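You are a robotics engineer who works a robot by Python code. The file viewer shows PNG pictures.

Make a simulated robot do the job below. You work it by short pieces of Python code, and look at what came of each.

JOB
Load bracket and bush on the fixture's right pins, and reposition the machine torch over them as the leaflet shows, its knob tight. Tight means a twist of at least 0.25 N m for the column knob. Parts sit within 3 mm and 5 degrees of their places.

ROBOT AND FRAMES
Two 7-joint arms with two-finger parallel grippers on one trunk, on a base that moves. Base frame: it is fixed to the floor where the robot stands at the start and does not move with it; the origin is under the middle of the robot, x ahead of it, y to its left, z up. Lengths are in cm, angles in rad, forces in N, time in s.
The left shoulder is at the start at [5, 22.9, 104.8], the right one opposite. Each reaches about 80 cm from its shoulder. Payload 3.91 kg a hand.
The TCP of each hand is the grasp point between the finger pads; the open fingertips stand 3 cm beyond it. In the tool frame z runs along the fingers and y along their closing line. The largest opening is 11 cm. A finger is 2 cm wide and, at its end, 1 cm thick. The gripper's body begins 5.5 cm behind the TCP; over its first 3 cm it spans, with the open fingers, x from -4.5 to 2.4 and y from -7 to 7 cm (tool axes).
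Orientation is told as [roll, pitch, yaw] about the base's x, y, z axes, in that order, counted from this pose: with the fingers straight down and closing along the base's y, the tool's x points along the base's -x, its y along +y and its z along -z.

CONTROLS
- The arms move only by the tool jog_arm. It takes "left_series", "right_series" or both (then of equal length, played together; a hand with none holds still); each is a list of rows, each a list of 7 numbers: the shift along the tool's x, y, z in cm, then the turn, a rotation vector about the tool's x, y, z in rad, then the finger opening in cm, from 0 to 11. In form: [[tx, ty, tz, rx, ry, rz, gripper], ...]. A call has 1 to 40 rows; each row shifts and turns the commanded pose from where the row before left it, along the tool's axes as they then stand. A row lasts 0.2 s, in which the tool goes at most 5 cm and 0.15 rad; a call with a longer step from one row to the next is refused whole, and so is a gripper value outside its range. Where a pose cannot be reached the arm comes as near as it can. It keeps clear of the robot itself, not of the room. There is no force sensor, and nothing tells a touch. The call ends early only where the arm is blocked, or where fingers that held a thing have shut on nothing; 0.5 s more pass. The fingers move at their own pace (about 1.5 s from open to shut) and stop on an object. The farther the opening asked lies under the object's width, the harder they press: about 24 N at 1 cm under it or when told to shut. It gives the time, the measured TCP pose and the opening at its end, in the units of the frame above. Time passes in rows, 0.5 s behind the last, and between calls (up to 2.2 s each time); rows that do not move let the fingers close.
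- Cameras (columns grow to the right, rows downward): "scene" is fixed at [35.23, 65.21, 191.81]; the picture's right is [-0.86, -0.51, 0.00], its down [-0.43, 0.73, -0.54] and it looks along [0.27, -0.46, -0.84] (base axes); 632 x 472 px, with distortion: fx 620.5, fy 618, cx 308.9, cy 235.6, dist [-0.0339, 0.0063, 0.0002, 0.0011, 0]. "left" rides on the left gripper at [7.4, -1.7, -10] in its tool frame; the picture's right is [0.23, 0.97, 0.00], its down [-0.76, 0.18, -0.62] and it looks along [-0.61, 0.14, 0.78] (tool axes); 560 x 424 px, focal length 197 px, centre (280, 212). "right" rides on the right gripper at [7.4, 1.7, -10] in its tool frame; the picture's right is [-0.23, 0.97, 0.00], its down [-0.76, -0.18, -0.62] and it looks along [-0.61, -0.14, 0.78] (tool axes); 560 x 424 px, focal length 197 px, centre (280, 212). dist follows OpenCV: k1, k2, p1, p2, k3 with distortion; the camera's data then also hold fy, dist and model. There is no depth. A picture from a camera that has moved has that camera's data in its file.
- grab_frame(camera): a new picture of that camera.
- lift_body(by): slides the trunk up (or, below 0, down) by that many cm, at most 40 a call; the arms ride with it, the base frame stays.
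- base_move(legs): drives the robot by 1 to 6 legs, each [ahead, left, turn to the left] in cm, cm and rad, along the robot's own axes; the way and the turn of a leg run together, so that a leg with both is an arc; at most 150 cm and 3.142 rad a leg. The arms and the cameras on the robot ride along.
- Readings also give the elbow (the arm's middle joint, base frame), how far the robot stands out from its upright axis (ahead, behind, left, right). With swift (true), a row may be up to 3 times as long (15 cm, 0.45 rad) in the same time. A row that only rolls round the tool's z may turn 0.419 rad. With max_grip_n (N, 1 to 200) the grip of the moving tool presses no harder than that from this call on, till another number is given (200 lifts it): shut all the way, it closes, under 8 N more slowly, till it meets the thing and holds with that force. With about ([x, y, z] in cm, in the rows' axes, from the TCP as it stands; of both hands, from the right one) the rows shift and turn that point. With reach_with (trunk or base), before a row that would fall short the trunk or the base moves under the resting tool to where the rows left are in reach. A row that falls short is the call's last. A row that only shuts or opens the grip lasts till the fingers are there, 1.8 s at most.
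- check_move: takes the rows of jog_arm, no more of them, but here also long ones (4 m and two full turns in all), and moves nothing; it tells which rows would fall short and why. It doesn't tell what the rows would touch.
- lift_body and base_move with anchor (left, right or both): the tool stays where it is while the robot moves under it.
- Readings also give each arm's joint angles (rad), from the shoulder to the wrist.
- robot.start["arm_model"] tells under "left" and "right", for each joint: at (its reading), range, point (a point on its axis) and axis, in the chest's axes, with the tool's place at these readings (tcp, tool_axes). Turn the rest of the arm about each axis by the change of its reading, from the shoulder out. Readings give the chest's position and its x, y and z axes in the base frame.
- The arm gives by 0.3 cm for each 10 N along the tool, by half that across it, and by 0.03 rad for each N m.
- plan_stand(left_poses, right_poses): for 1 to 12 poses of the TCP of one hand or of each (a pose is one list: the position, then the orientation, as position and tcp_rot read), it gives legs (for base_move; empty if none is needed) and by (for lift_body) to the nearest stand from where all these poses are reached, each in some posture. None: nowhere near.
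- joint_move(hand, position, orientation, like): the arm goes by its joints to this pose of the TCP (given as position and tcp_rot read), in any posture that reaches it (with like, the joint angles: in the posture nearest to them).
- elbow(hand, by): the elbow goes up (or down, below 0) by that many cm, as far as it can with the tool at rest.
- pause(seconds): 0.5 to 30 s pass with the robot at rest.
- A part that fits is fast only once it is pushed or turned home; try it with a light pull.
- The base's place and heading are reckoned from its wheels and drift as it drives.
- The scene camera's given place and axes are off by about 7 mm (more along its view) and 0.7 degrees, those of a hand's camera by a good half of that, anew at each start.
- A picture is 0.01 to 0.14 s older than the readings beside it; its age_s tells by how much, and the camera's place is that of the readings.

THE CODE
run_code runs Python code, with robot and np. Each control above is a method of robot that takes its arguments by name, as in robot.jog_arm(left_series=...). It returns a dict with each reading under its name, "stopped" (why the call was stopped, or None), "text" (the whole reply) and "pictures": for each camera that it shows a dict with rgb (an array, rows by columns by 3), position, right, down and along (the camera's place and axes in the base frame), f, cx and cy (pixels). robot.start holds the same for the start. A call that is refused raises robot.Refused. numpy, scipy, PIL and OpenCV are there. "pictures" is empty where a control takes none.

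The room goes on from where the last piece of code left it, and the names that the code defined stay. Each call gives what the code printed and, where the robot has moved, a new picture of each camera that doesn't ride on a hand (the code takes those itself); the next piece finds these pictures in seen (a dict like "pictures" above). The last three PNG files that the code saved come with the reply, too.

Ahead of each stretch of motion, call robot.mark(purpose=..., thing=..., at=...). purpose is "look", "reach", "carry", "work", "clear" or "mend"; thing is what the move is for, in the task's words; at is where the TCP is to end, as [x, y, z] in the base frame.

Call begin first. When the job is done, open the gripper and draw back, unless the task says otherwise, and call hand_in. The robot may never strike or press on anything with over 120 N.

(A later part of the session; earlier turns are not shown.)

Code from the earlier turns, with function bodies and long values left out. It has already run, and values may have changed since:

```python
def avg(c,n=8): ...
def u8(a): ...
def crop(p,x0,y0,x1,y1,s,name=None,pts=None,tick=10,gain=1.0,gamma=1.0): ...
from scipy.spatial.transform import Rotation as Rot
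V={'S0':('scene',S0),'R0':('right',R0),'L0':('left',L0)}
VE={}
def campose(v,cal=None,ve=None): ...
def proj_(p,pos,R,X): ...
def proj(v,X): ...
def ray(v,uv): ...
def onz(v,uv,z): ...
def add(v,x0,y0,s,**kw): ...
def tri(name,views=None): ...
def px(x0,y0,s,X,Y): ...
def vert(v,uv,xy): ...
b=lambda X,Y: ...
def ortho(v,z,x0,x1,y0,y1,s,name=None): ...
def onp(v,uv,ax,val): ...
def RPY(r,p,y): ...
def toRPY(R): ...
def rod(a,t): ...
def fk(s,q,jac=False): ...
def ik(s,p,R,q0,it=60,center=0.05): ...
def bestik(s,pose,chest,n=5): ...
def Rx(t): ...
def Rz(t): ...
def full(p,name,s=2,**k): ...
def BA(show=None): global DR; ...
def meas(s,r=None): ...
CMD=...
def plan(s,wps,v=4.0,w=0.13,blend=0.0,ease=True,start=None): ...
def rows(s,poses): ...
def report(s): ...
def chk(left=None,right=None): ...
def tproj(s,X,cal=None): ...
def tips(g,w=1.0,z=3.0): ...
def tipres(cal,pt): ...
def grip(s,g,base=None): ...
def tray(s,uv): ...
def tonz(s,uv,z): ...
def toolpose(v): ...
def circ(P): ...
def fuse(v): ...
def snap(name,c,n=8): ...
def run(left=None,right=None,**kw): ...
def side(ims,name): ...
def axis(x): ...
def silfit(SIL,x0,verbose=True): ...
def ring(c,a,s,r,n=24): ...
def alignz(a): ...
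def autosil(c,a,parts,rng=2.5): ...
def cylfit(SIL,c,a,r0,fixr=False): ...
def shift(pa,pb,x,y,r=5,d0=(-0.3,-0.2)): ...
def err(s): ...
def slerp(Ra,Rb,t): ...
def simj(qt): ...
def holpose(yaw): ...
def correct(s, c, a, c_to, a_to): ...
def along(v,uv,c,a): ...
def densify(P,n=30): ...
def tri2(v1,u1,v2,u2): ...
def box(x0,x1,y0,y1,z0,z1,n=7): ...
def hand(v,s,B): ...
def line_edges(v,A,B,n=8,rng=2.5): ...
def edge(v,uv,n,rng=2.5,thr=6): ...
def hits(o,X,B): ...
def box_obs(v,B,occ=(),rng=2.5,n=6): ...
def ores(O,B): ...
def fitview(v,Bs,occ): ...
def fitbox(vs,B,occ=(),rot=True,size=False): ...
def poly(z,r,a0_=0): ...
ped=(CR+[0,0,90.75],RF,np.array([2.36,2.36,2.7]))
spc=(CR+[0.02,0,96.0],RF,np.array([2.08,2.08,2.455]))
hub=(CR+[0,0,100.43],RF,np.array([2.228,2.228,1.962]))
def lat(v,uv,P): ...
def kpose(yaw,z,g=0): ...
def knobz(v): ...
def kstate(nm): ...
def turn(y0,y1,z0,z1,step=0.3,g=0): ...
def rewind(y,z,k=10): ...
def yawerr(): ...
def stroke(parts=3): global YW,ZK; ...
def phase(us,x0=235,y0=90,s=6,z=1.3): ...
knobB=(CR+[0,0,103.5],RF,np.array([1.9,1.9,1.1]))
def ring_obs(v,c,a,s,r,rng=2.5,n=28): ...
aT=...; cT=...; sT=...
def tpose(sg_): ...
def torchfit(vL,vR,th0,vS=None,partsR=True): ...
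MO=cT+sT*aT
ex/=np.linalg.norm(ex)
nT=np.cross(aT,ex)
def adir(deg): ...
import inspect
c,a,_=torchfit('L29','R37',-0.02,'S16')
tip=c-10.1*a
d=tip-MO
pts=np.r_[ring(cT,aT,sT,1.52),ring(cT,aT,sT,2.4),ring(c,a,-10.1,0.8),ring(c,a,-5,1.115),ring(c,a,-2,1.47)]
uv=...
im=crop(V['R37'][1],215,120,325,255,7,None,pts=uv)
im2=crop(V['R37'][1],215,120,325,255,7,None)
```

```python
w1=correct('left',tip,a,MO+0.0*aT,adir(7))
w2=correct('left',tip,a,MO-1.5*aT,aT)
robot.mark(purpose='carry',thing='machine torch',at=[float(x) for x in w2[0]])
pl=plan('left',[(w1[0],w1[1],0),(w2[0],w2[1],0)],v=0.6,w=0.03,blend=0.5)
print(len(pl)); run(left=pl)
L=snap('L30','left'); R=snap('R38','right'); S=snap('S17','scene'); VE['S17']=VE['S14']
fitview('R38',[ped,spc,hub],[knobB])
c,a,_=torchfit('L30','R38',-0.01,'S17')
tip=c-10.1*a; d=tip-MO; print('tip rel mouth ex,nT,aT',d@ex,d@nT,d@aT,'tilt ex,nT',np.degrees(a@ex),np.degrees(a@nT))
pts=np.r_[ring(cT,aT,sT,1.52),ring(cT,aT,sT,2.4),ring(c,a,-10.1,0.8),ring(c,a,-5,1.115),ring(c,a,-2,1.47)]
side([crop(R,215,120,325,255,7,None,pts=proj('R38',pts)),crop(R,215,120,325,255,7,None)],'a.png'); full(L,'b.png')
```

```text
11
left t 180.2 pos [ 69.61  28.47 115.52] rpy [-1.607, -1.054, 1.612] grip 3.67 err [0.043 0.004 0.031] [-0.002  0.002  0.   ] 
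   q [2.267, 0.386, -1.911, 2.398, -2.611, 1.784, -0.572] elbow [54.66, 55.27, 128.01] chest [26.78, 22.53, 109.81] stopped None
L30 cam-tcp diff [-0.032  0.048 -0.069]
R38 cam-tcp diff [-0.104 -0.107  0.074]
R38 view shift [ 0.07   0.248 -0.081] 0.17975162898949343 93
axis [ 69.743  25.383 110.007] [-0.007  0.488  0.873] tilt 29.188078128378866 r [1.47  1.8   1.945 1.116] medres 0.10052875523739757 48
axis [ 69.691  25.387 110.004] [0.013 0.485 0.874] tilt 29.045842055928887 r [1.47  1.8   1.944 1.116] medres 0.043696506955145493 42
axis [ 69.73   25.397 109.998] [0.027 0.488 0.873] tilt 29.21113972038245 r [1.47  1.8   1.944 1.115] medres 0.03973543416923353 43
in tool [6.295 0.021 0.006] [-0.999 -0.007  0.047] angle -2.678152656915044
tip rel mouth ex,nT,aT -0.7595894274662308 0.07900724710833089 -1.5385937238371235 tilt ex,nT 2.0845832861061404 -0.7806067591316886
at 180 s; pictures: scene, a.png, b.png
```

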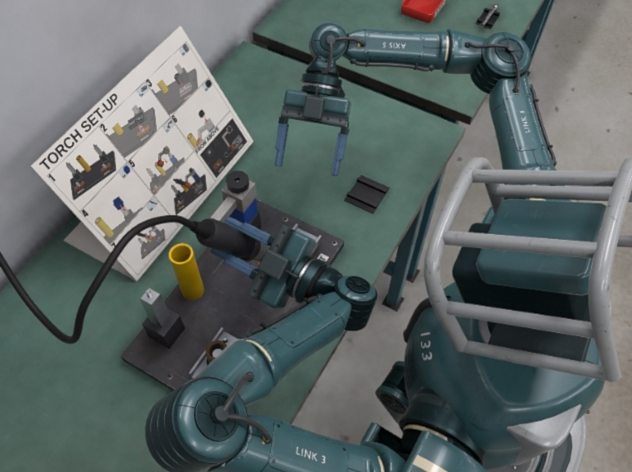

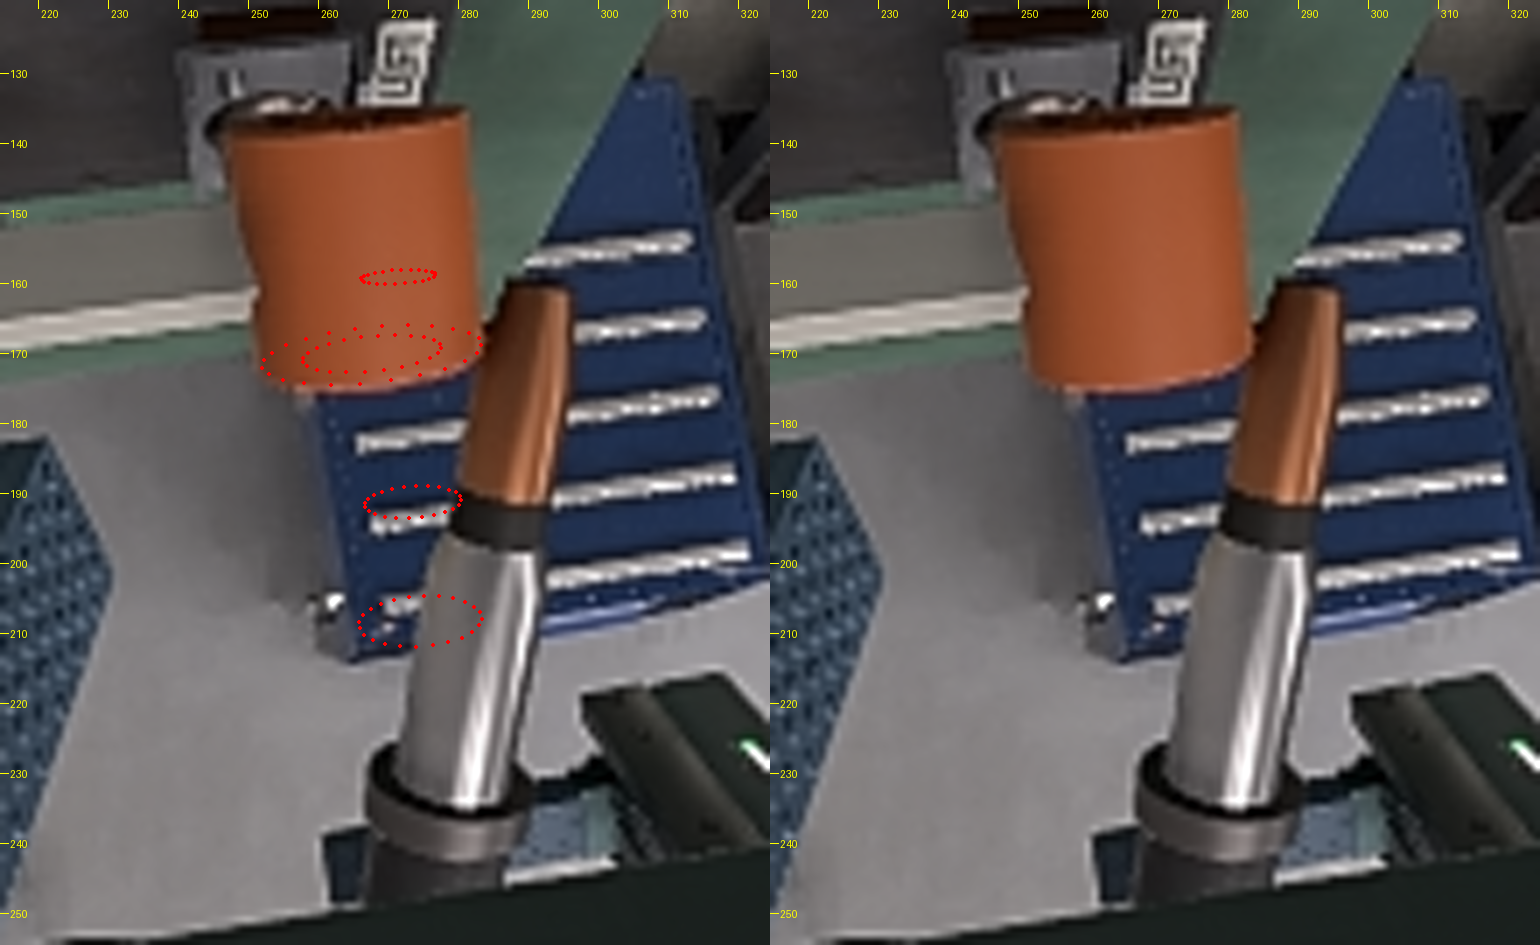

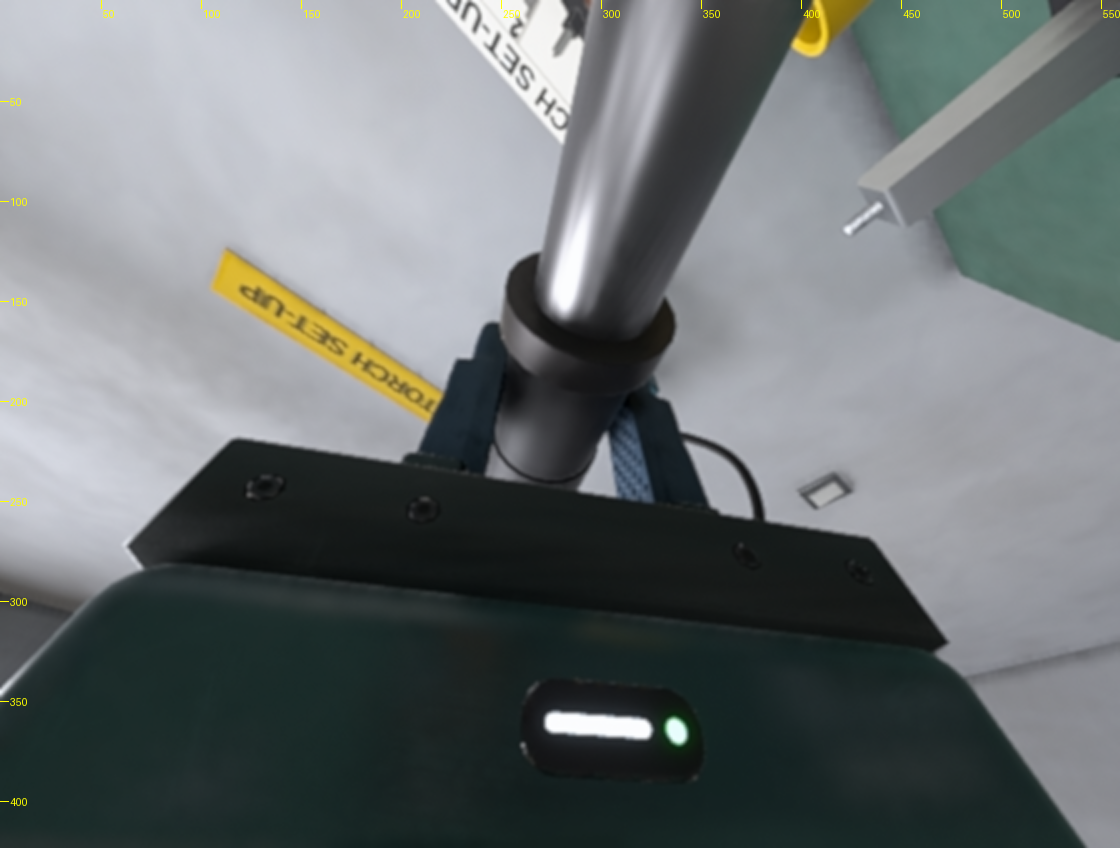

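```python
c,a,_=torchfit('L30','R38',-0.25,'S17')
tip=c-10.1*a; d=tip-MO; print('tip rel mouth ex,nT,aT',d@ex,d@nT,d@aT,'tilt ex,nT',np.degrees(np.arcsin(a@ex)),np.degrees(a@nT))
pts=np.r_[ring(cT,aT,sT,1.52),ring(cT,aT,sT,2.45),ring(cT,aT,sT-5,2.45),ring(c,a,-10.1,0.8),ring(c,a,-5,1.115),ring(c,a,-2,1.47),ring(c,a,2.8,2.1),ring(c,a,10,1.945),ring(c,a,13,1.945)]
side([crop(R,215,120,325,255,7,None,pts=proj('R38',pts)),crop(S,170,190,280,300,7,None,pts=proj('S17',pts),gamma=0.7)],'a.png'); crop(L,200,0,420,260,4,'b.png',pts=proj('L30',pts))
print(CMD['left'][0]-MO, [(CMD['left'][0]-MO)@u for u in (ex,nT,aT)], CMD['left'][1].T@np.c_[ex,nT,aT])
```

```text
axis [ 68.878  25.507 110.102] [0.252 0.484 0.838] tilt 30.023697516473177 r [1.47  1.8   1.946 1.114] medres 0.050714474075251426 59
axis [ 68.768  25.498 110.14 ] [0.229 0.486 0.843] tilt 29.961420316169676 r [1.47  1.8   1.945 1.115] medres 0.03712818129500317 58
axis [ 68.714  25.498 110.155] [0.226 0.486 0.844] tilt 29.93414193388374 r [1.47  1.8   1.946 1.114] medres 0.029684736756706687 58
in tool [ 6.089  0.03  -1.006] [-0.969  0.006  0.245] angle -14.194672460268773
tip rel mouth ex,nT,aT -3.781138944892157 -0.039841650814633735 -1.0673312260375294 tilt ex,nT 13.602003934343161 -0.05641532015565008
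[-0.634  7.292 12.925] [np.float64(-0.49680383380487886), np.float64(-0.1455122777972702), np.float64(14.84461133876558)] [[ 0.012  0.009 -1.   ]
 [ 0.001  1.     0.009]
 [ 1.    -0.001  0.012]]
at 180 s; pictures: a.png, b.png
```

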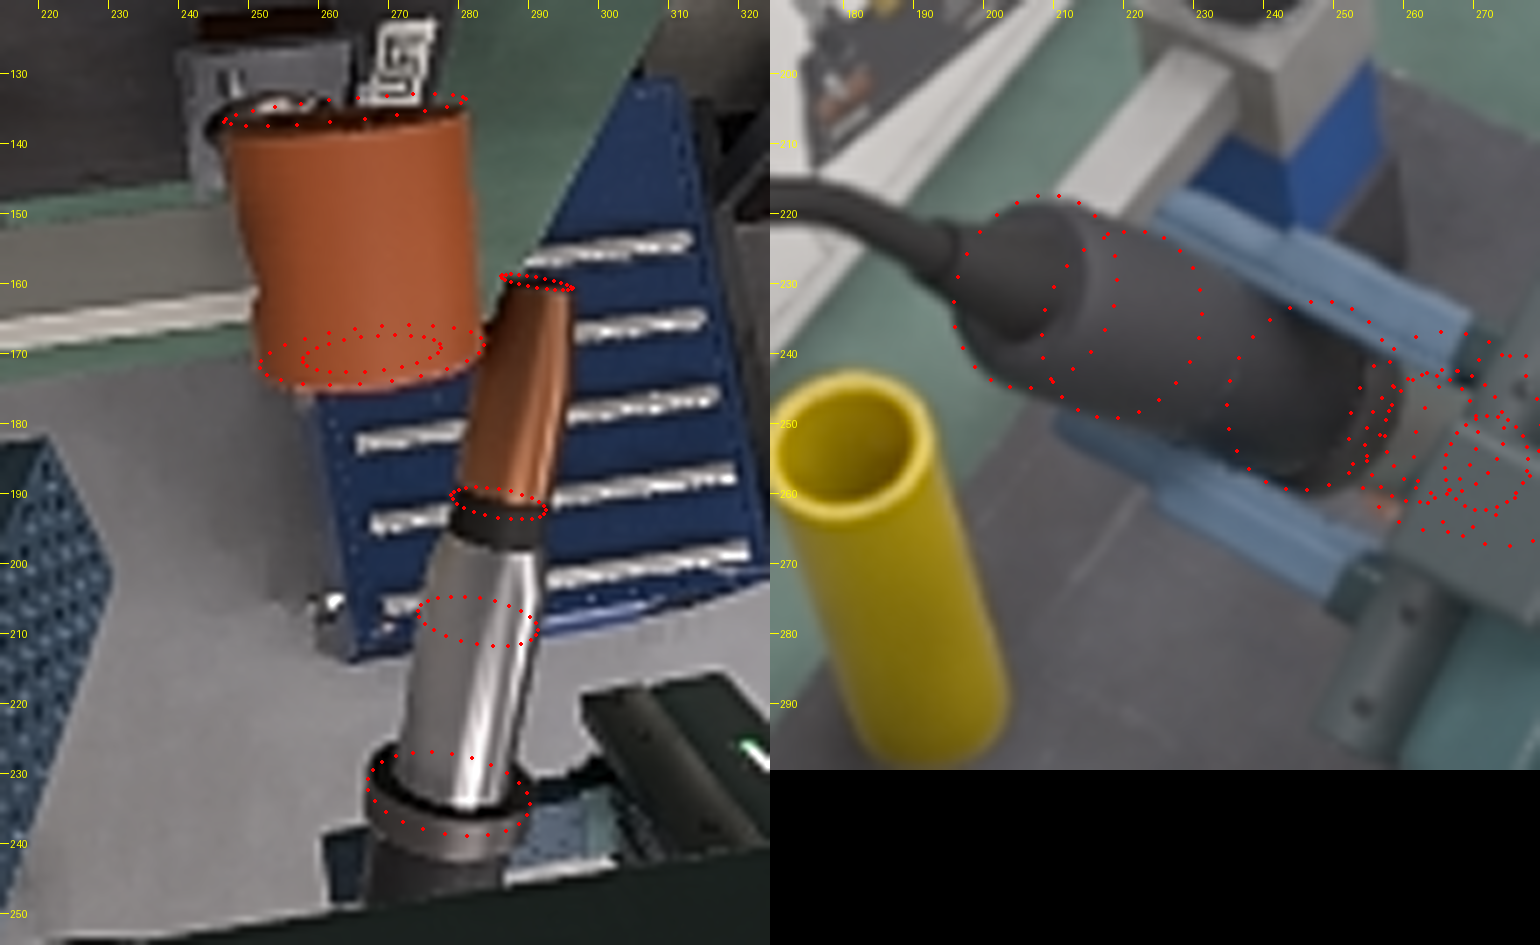

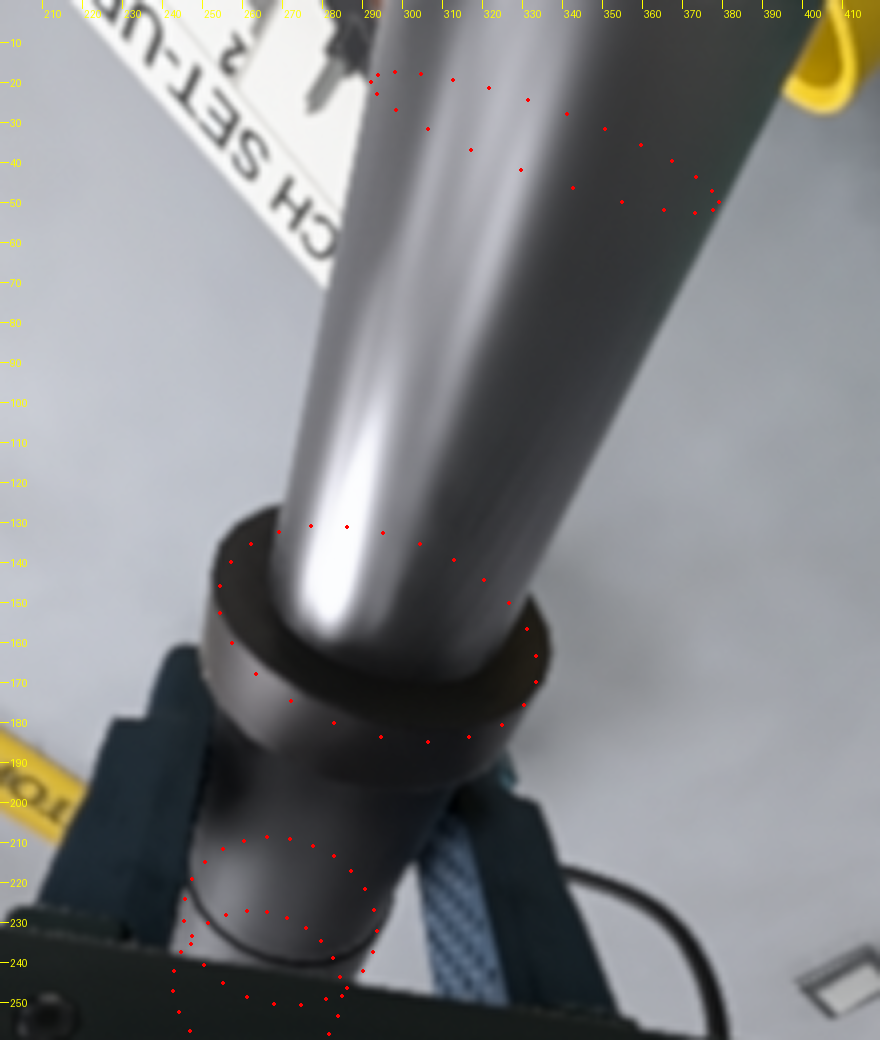

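```python
pH,RH,_=CMD['left']; pH=pH.copy(); RH=RH.copy()
tipoff=tip-pH; aH=a.copy()
def at(e,n,h): return MO+e*ex+n*nT+h*aT
w1=pH+2.7*aH
w2=at(-0.3,0,1.6)-tipoff
w3=at(0.33,0,0.6)-tipoff
robot.mark(purpose='mend',thing='machine torch',at=[float(x) for x in w3])
pl=plan('left',[(w1,RH,0),(w2,RH,0),(w3,RH,0)],v=0.8,w=0.03,blend=0.5)
for q_ in pl: print(np.round([(q_[0]+tipoff-MO)@u for u in (ex,nT,aT)],2))
chk(left=pl); run(left=pl)
def look(i,th,partsR=True):
    global L,R,S,c,a,tip
    L=snap('L%d'%(30+i),'left'); R=snap('R%d'%(38+i),'right'); S=snap('S%d'%(17+i),'scene'); VE['S%d'%(17+i)]=VE['S14']
    fitview('R%d'%(38+i),[ped,spc,hub],[knobB])
    c,a,_=torchfit('L%d'%(30+i),'R%d'%(38+i),th,'S%d'%(17+i),partsR)
    tip=c-10.1*a; d=tip-MO; print('tip rel mouth ex,nT,aT',d@ex,d@nT,d@aT,'tilt ex,nT',np.degrees(np.arcsin(a@ex)),np.degrees(a@nT))
    m=c-a*((c-MO)@aT)/(a@aT)-MO; print('at mouth',m@ex,m@nT)
    pts=np.r_[ring(cT,aT,sT,1.52),ring(cT,aT,sT,2.45),ring(cT,aT,sT-5,2.45),ring(c,a,-10.1,0.8),ring(c,a,-5,1.115),ring(c,a,-2,1.47),ring(c,a,2.8,2.1)]
    side([crop(R,215,90,325,255,6,None,pts=proj('R%d'%(38+i),pts)),crop(R,215,90,325,255,6,None)],'a.png'); full(L,'b.png')
look(1,-0.25)
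```

```text
[-3.72 -0.04 -0.82]
[-3.59 -0.04 -0.29]
[-3.42 -0.04  0.43]
[-3.23 -0.04  1.11]
[-2.81 -0.04  1.51]
[-2.12 -0.03  1.57]
[-1.39 -0.02  1.58]
[-0.67 -0.01  1.56]
[-0.12 -0.    1.25]
[ 0.19 -0.    0.82]
[ 0.33 -0.    0.6 ]
11 rows: every row is in reach
left t 182.7 pos [ 73.59  29.47 116.95] rpy [-1.611, -1.056, 1.615] grip 3.67 err [-0.072  0.117  0.004] [ 0. -0. -0.] 
   q [2.321, 0.436, -1.995, 2.295, -2.639, 1.607, -0.602] elbow [53.38, 56.95, 128.74] chest [26.77, 22.53, 109.84] stopped None
L31 cam-tcp diff [ 0.02   0.061 -0.039]
R39 cam-tcp diff [-0.104 -0.107  0.084]
R39 view shift [ 0.077  0.26  -0.096] 0.20403093583070508 96
axis [ 72.859  26.524 111.55 ] [0.255 0.483 0.838] tilt 29.962629632735027 r [1.47  1.8   1.946 1.114] medres 0.061859537526983255 59
axis [ 72.85   26.527 111.551] [0.239 0.482 0.843] tilt 29.755114512539077 r [1.47  1.8   1.945 1.114] medres 0.06749036866536817 60
axis [ 72.802  26.532 111.562] [0.238 0.482 0.843] tilt 29.738812441850765 r [1.47  1.8   1.945 1.114] medres 0.05433191725025355 56
in tool [ 6.11   0.057 -0.932] [-0.966  0.004  0.259] angle -14.986625205567329
tip rel mouth ex,nT,aT 0.2046164223863056 0.18556377705508612 0.6596126040682189 tilt ex,nT 14.29324776832494 -0.2459746116907675
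at mouth 0.03656441130968292 0.18848602450649415
at 183 s; pictures: scene, a.png, b.png
```

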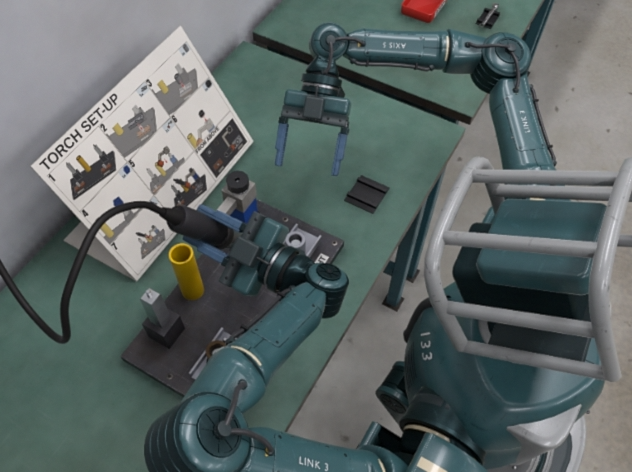

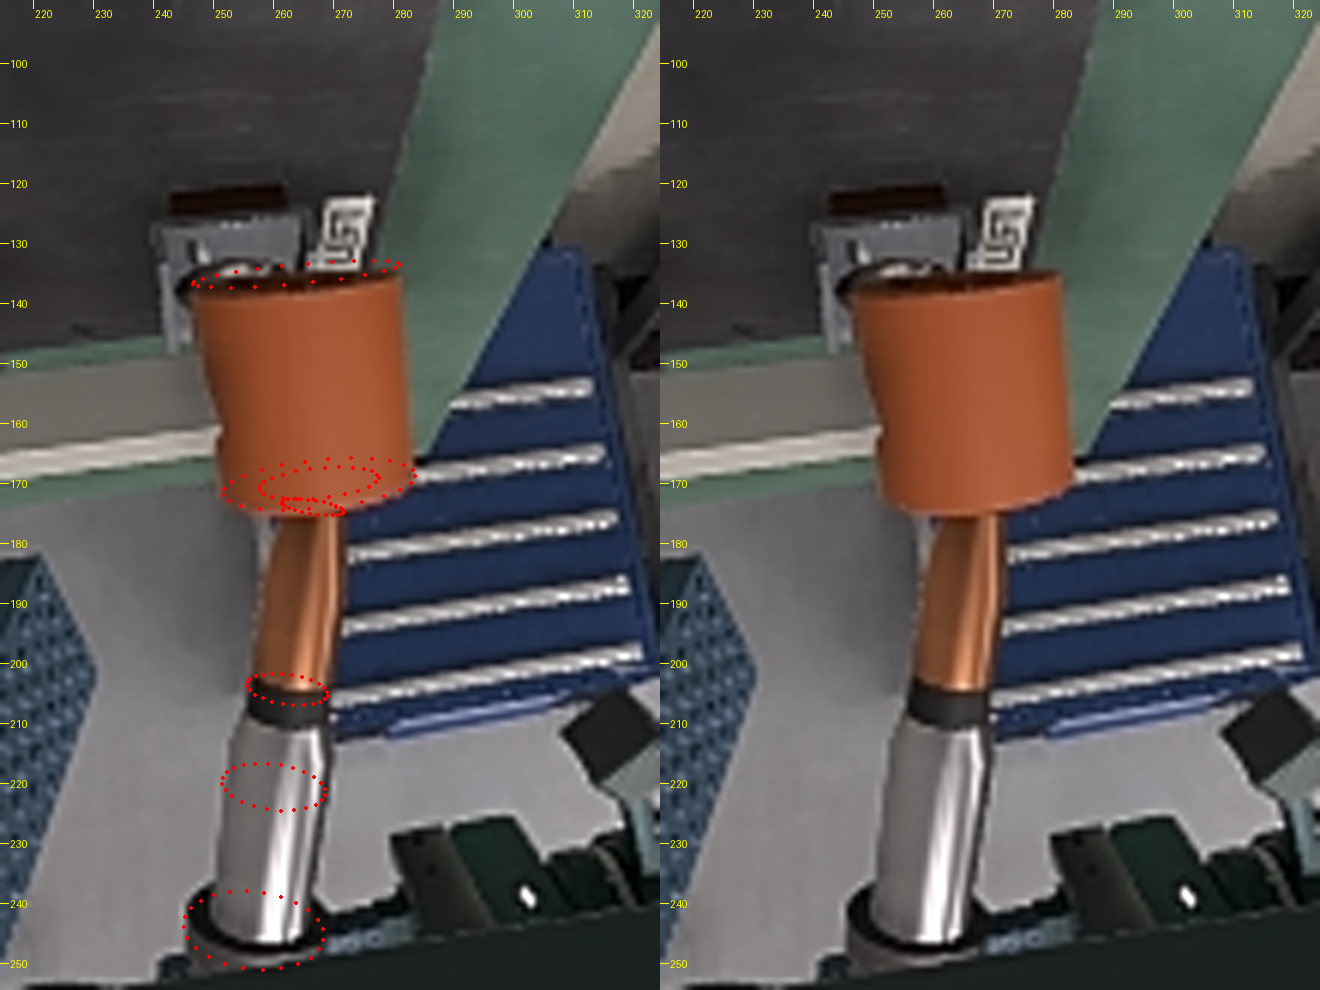

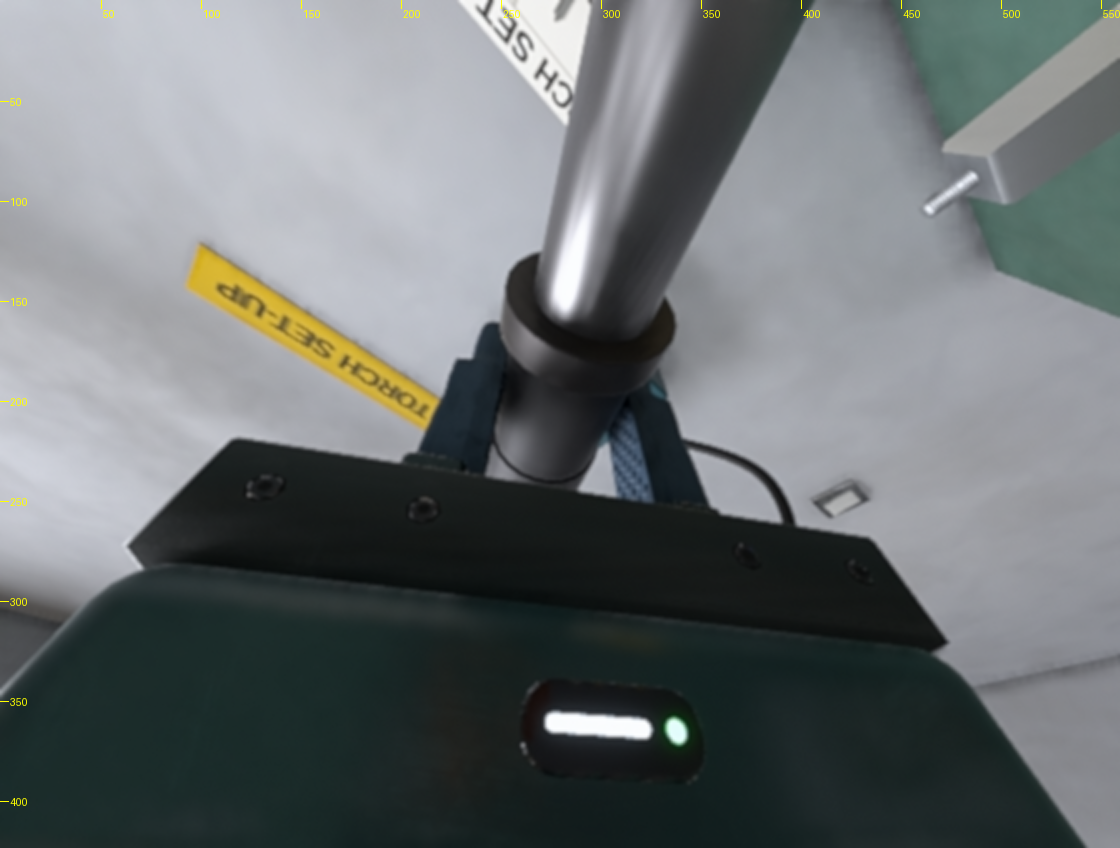

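```python
w1=CMD['left'][0]-3.0*adir(13)
w2=at(1.6-0.57,-0.1,16.3-3.7)
w3=at(0.6-0.57,-0.1,16.4-5.4)
robot.mark(purpose='carry',thing='machine torch',at=[float(x) for x in w3])
pl=plan('left',[(w1,RH,0),(w2,RH,0),(w3,RH,0)],v=0.6,w=0.03,blend=0.6)
chk(left=pl); run(left=pl)
def werr():
    p,Rm=meas('left'); e=p-CMD['left'][0]; r=Rot.from_matrix(Rm@CMD['left'][1].T).as_rotvec()
    print('hand e,n,h',np.round([(p-MO)@u for u in (ex,nT,aT)],2),'err',np.round([e@u for u in (ex,nT,aT)],2),'rot',np.round([r@u for u in (ex,nT,aT)],4)); return np.array([e@u for u in (ex,nT,aT)]),np.array([r@u for u in (ex,nT,aT)])
werr()
look(2,-0.08,partsR=1)
```

```text
14 rows: every row is in reach
left t 185.9 pos [ 70.18  26.67 112.21] rpy [-1.623, -1.051, 1.628] grip 3.65 err [0.051 0.084 0.069] [-0.004 -0.006  0.002] 
   q [2.388, 0.173, -2.119, 2.354, -2.552, 1.735, -0.293] elbow [53.51, 48.98, 131.45] chest [26.8, 22.52, 109.77] stopped None
hand e,n,h [ 0.08 -0.06 11.1 ] err [0.05 0.04 0.1 ] rot [-0.004 -0.007 -0.001]
L32 cam-tcp diff [-0.039  0.004 -0.153]
R40 cam-tcp diff [ 0.056 -0.08   0.072]
R40 view shift [ 0.037  0.151 -0.136] 0.16649527426885874 94
axis [ 70.616  23.574 106.659] [0.054 0.498 0.865] tilt 29.934275531308412 r [1.47  1.8   1.946] medres 0.05199485796120573 43
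axis [ 70.622  23.575 106.657] [0.039 0.498 0.867] tilt 29.869764166250967 r [1.47  1.8   1.946] medres 0.04886657945881656 45
axis [ 70.634  23.6   106.643] [0.038 0.495 0.868] tilt 29.675097600394025 r [1.47  1.8   1.946] medres 0.0501759099938508 40
in tool [6.295 0.075 0.29 ] [-0.998  0.     0.065] angle -3.7494122291078975
tip rel mouth ex,nT,aT 0.00030547541501192135 0.11781256453364444 -5.347563392076667 tilt ex,nT 2.701901170496483 -0.31673111612547283
at mouth 0.25267186398222236 0.08821787694348483
at 186 s; pictures: scene, a.png, b.png
```

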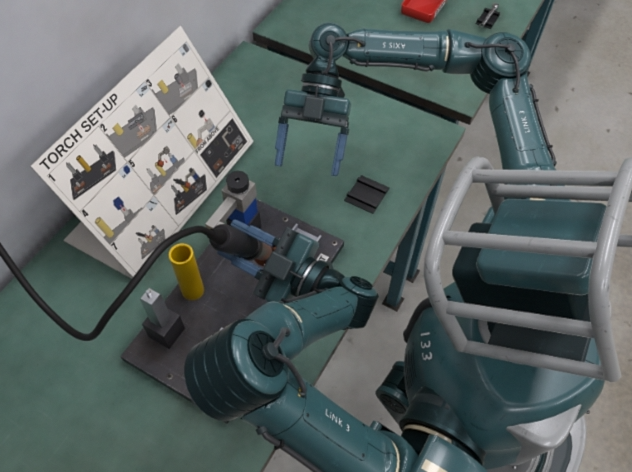

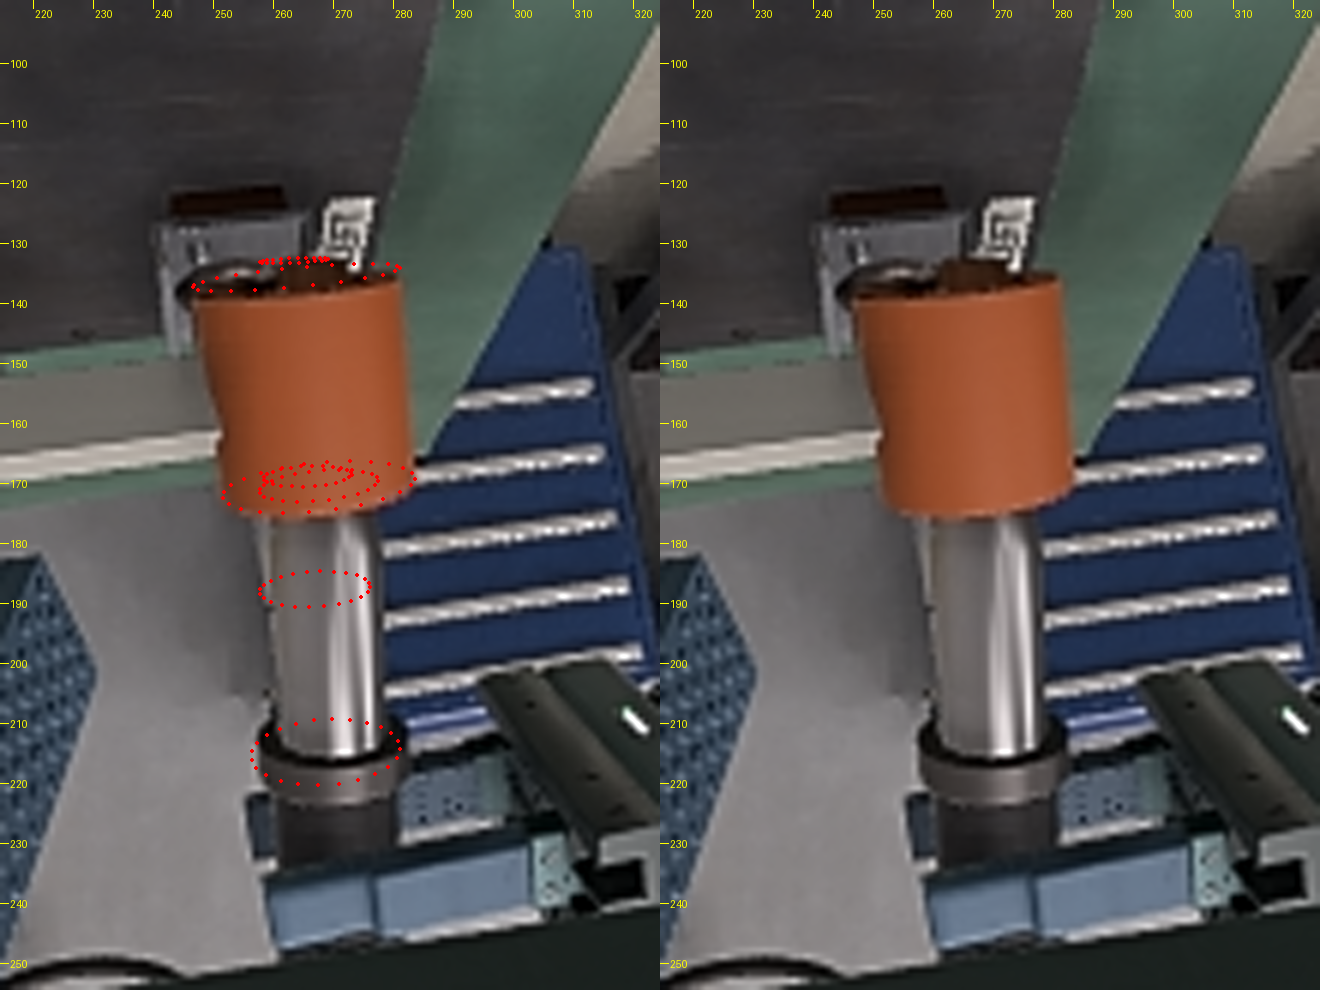

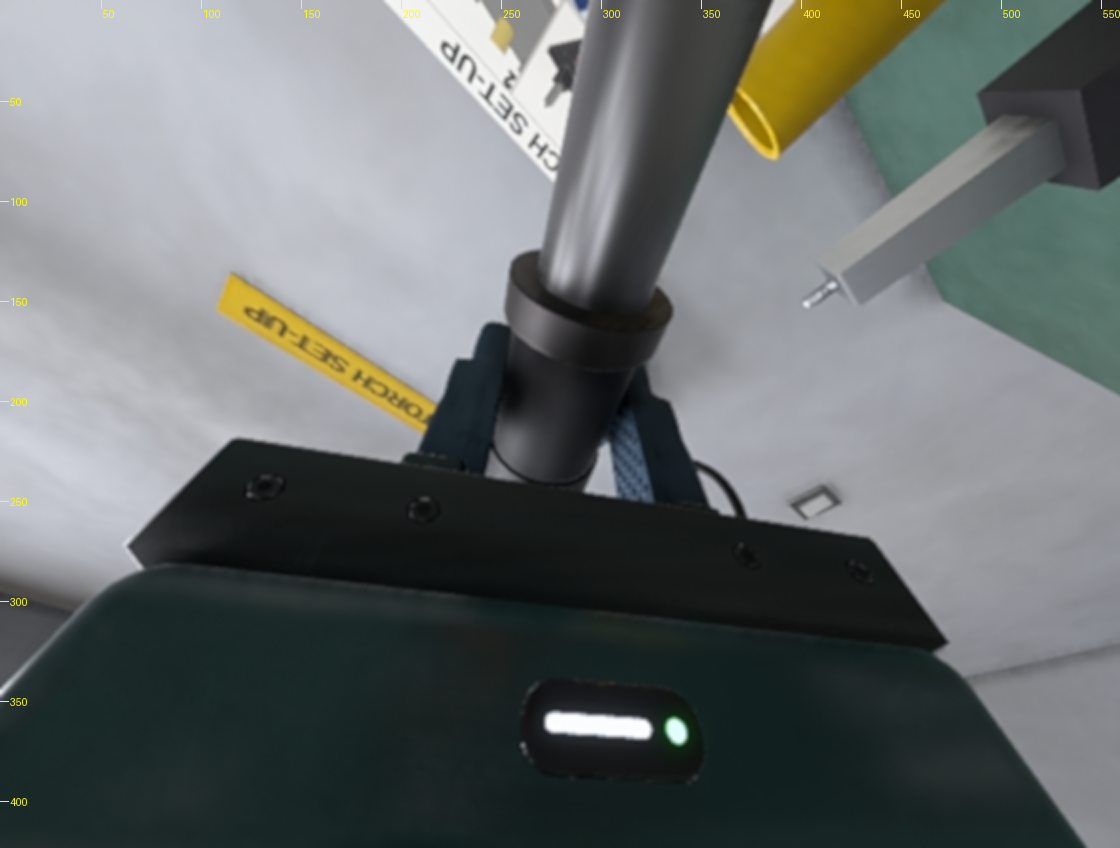

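```python
w1=at(0.35-0.5,-0.16,9.3); w2=at(0.08-0.5,-0.16,7.3); w3=at(0.0-0.5,-0.16,4.8)
robot.mark(purpose='carry',thing='machine torch',at=[float(x) for x in w3])
pl=plan('left',[(w1,RH,0),(w2,RH,0)],v=0.55,w=0.03,blend=0.6)
run(left=pl); e,r=werr()
if e[2]<0.3 and abs(r[0])<0.012:
    run(left=plan('left',[(w3,RH,0)],v=0.55)); e,r=werr()
look(3,-0.02,partsR=0) if False else None
R=snap('R41','right'); L=snap('L33','left')
side([crop(R,215,60,325,255,5,None),crop(L,200,0,420,260,3,None)],'a.png')
```

```text
left t 188.1 pos [ 69.72  24.83 109.02] rpy [-1.623, -1.053, 1.625] grip 3.65 err [0.007 0.148 0.057] [-0.002 -0.006 -0.001] 
   q [2.374, 0.007, -2.185, 2.316, -2.513, 1.763, -0.147] elbow [54.28, 43.88, 131.57] chest [26.67, 22.49, 109.9] stopped None
hand e,n,h [-0.41 -0.06  7.42] err [0.01 0.1  0.12] rot [-0.002 -0.005 -0.004]
left t 189.8 pos [ 69.67  23.63 106.96] rpy [-1.631, -1.053, 1.632] grip 3.65 err [0.013 0.198 0.163] [-0.002 -0.01  -0.001] 
   q [2.365, -0.099, -2.227, 2.279, -2.485, 1.77, -0.056] elbow [54.08, 40.36, 130.92] chest [26.64, 22.52, 109.87] stopped None
hand e,n,h [-0.48 -0.07  5.04] err [0.02 0.09 0.24] rot [-0.002 -0.009 -0.006]
R41 cam-tcp diff [-0.214  0.013 -0.026]
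L33 cam-tcp diff [-0.026  0.062  0.076]
at 190 s; pictures: scene, a.png
```

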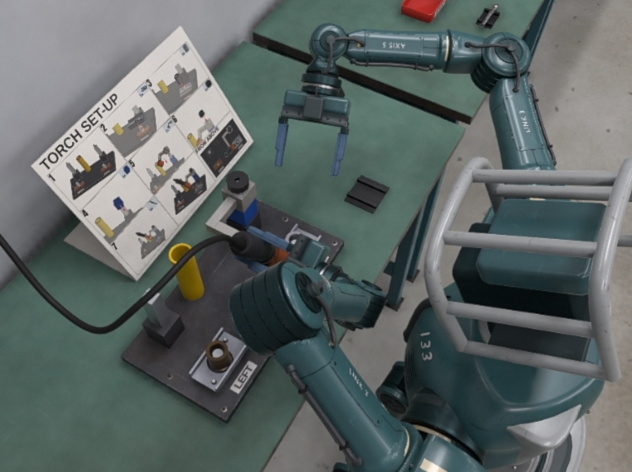

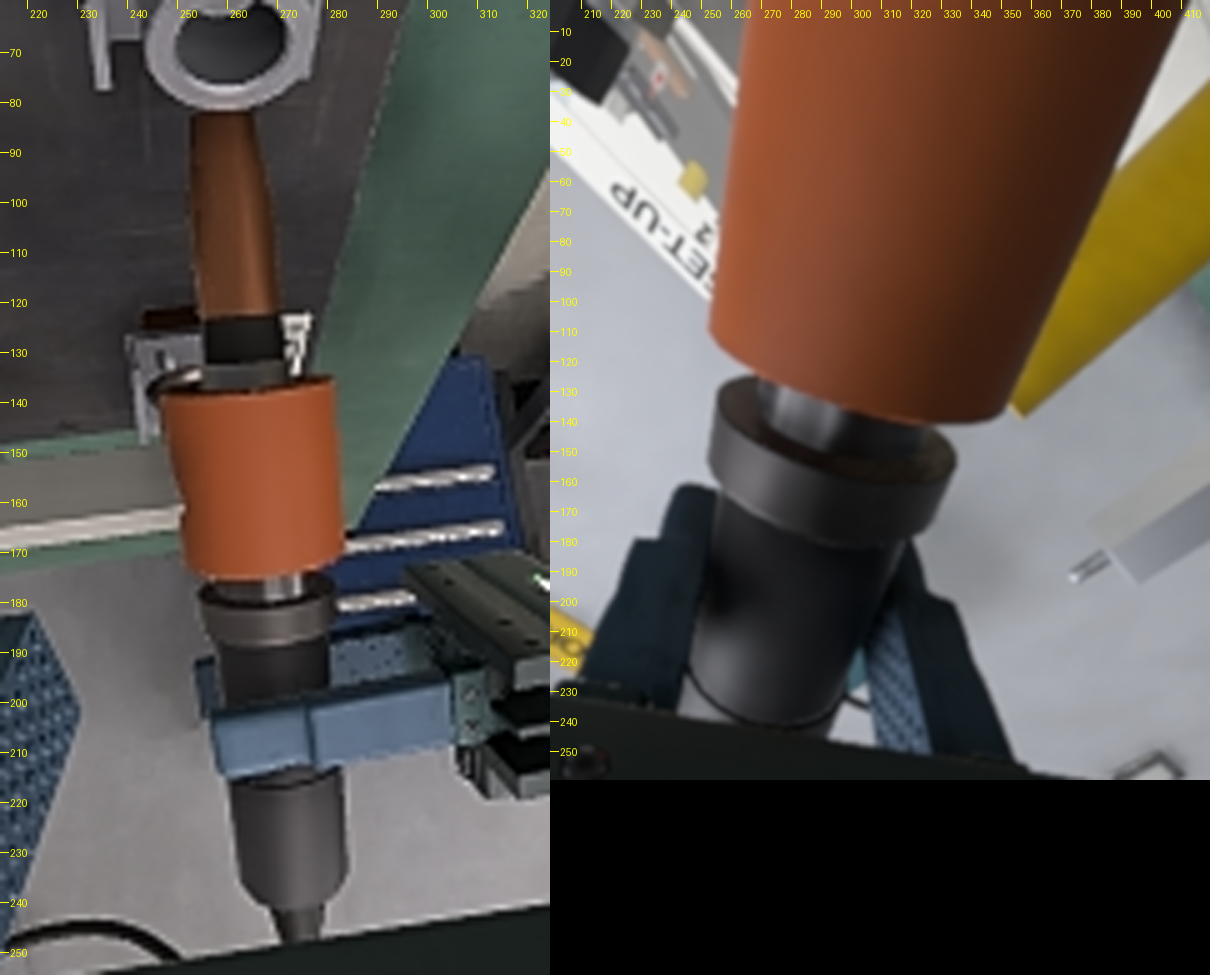

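```python
w4=at(-0.47,-0.12,3.1)
robot.mark(purpose='work',thing='machine torch',at=[float(x) for x in w4])
run(left=plan('left',[(w4,RH,0)],v=0.4)); e,r=werr()
R=snap('R42','right'); L=snap('L34','left')
side([crop(R,215,60,325,255,5,None),crop(L,200,0,420,260,3,None)],'a.png')
```

```text
left t 191.3 pos [ 69.56  23.16 106.05] rpy [-1.646, -1.046, 1.652] grip 3.65 err [-0.142  0.543  0.745] [-0.008 -0.018  0.006] 
   q [2.332, -0.134, -2.236, 2.253, -2.487, 1.794, -0.038] elbow [54.64, 39.41, 129.84] chest [26.62, 22.58, 109.88] stopped None
hand e,n,h [-0.6  -0.02  4.02] err [-0.13  0.1   0.92] rot [-0.008 -0.019 -0.004]
R42 cam-tcp diff [ 0.024 -0.177  0.142]
L34 cam-tcp diff [0.07  0.018 0.15 ]
at 191 s; pictures: scene, a.png
```

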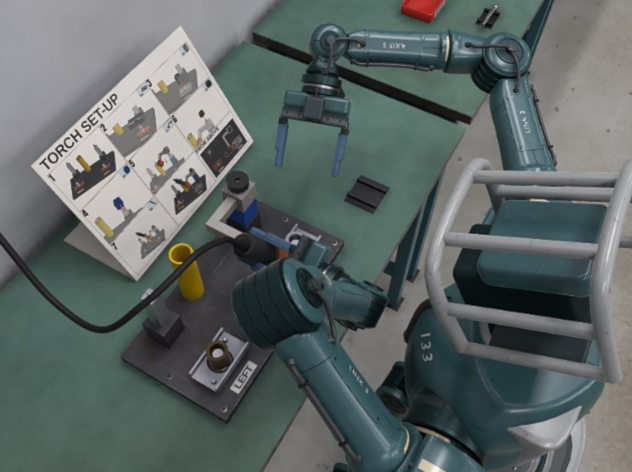

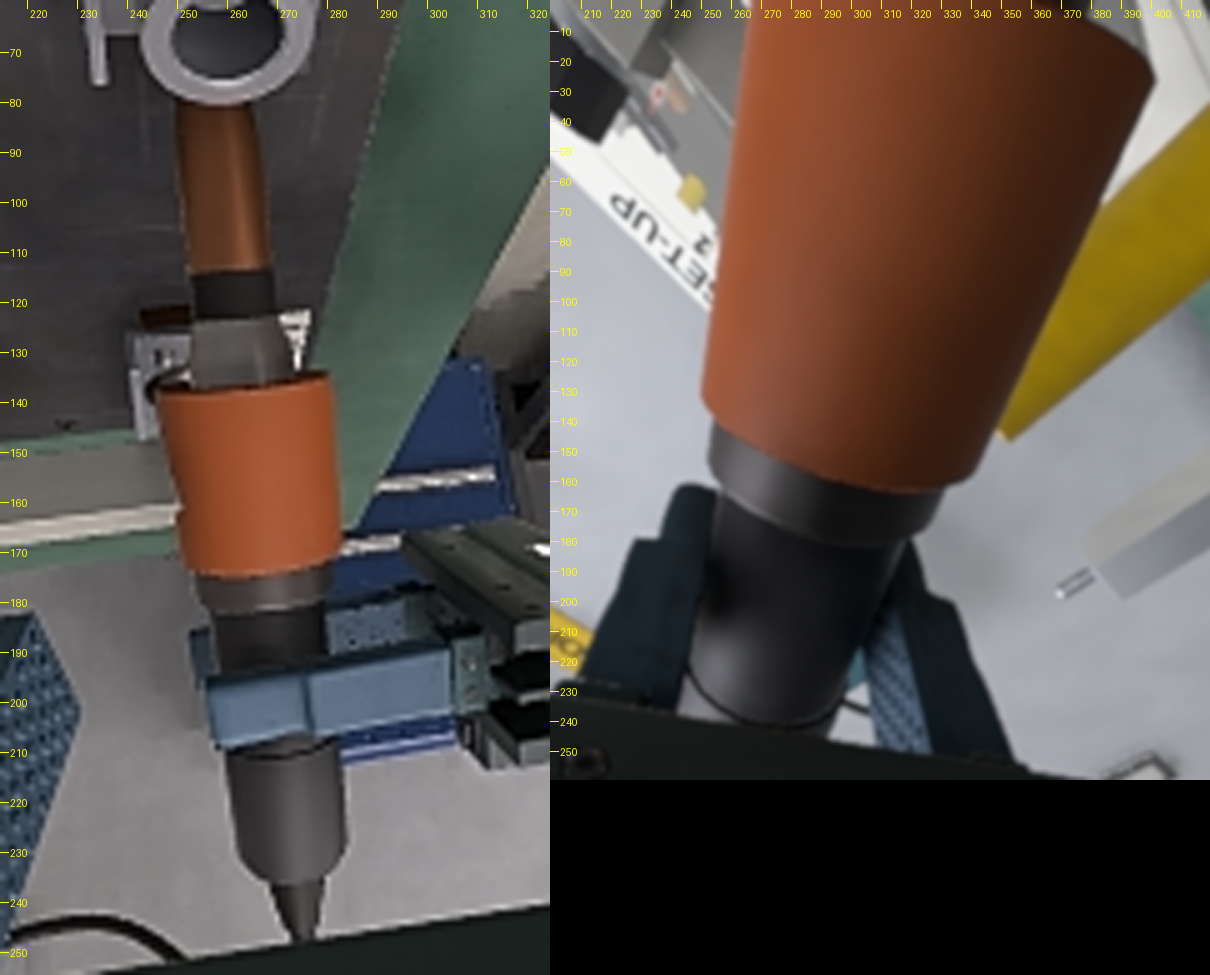

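```python
side([crop(V['L33'][1],240,100,370,200,5,None,gamma=0.7),crop(V['L34'][1],240,100,370,200,5,None,gamma=0.7)],'a.png')
side([crop(V['R41'][1],240,160,295,215,12,None,gamma=0.7),crop(V['R42'][1],240,160,295,215,12,None,gamma=0.7)],'b.png')
```

```text
at 191 s; pictures: a.png, b.png
```

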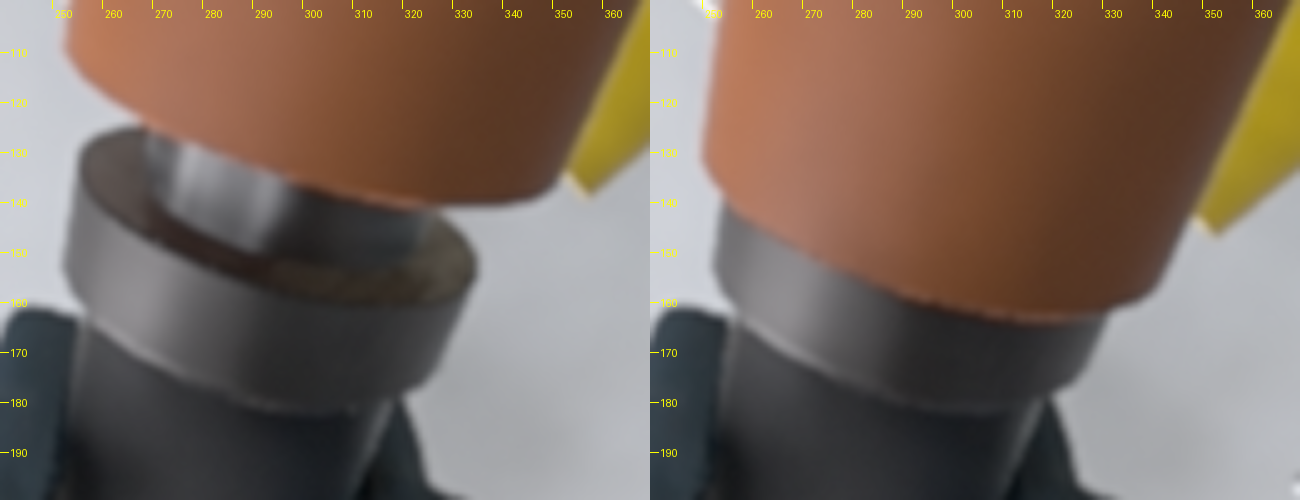

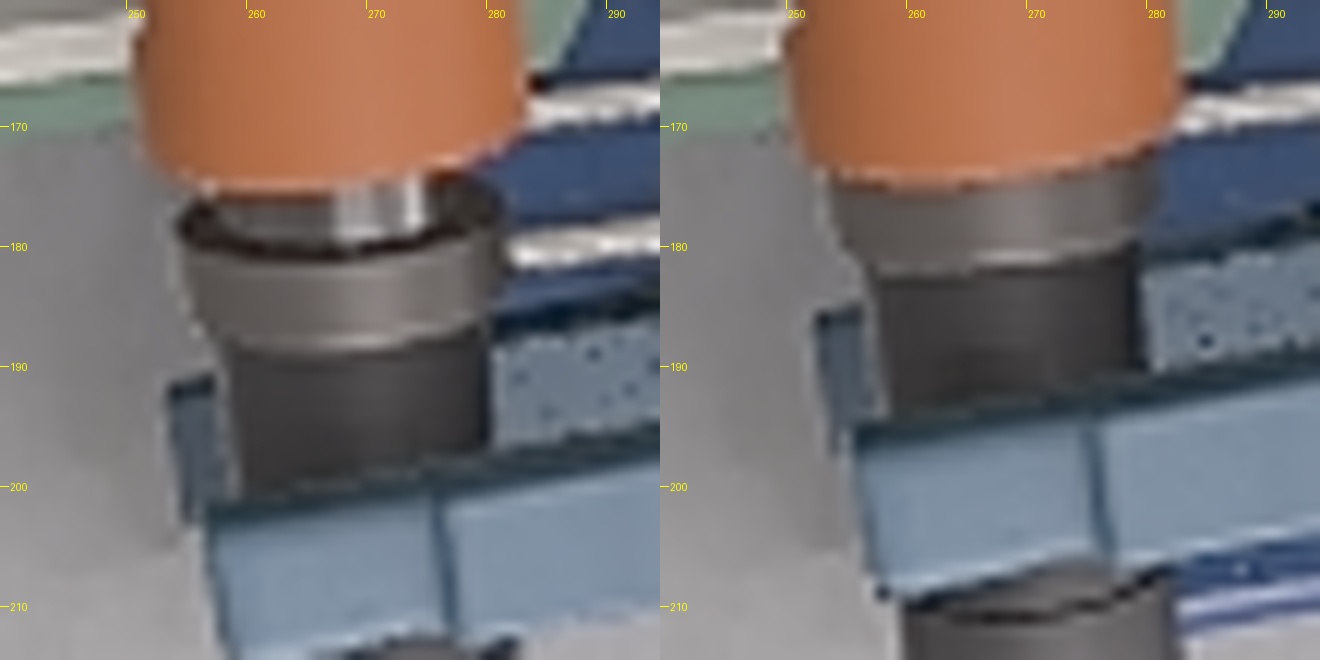

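```python
w5=at(-0.5,-0.12,4.2)
robot.mark(purpose='work',thing='machine torch',at=[float(x) for x in w5])
run(left=plan('left',[(w5,RH,0)],v=0.4)); e,r=werr()
R=snap('R43','right'); L=snap('L35','left')
side([crop(V['L34'][1],240,100,370,200,5,None,gamma=0.7),crop(L,240,100,370,200,5,None,gamma=0.7)],'a.png')
side([crop(V['R42'][1],215,10,325,255,4,None),crop(R,215,10,325,255,4,None),crop(V['R39'][1],215,10,325,255,4,None)],'b.png')
```

```text
left t 192.4 pos [ 69.61  23.15 106.1 ] rpy [-1.619, -1.053, 1.621] grip 3.65 err [-0.052 -0.017 -0.157] [-0.002 -0.004 -0.001] 
   q [2.342, -0.12, -2.231, 2.267, -2.484, 1.778, -0.047] elbow [54.36, 40.08, 130.12] chest [26.67, 22.38, 109.83] stopped None
hand e,n,h [-0.55 -0.06  4.06] err [-0.05  0.06 -0.14] rot [-0.002 -0.003 -0.003]
R43 cam-tcp diff [-0.158  0.106  0.032]
L35 cam-tcp diff [ 0.031 -0.052 -0.064]
at 192 s; pictures: scene, a.png, b.png
```

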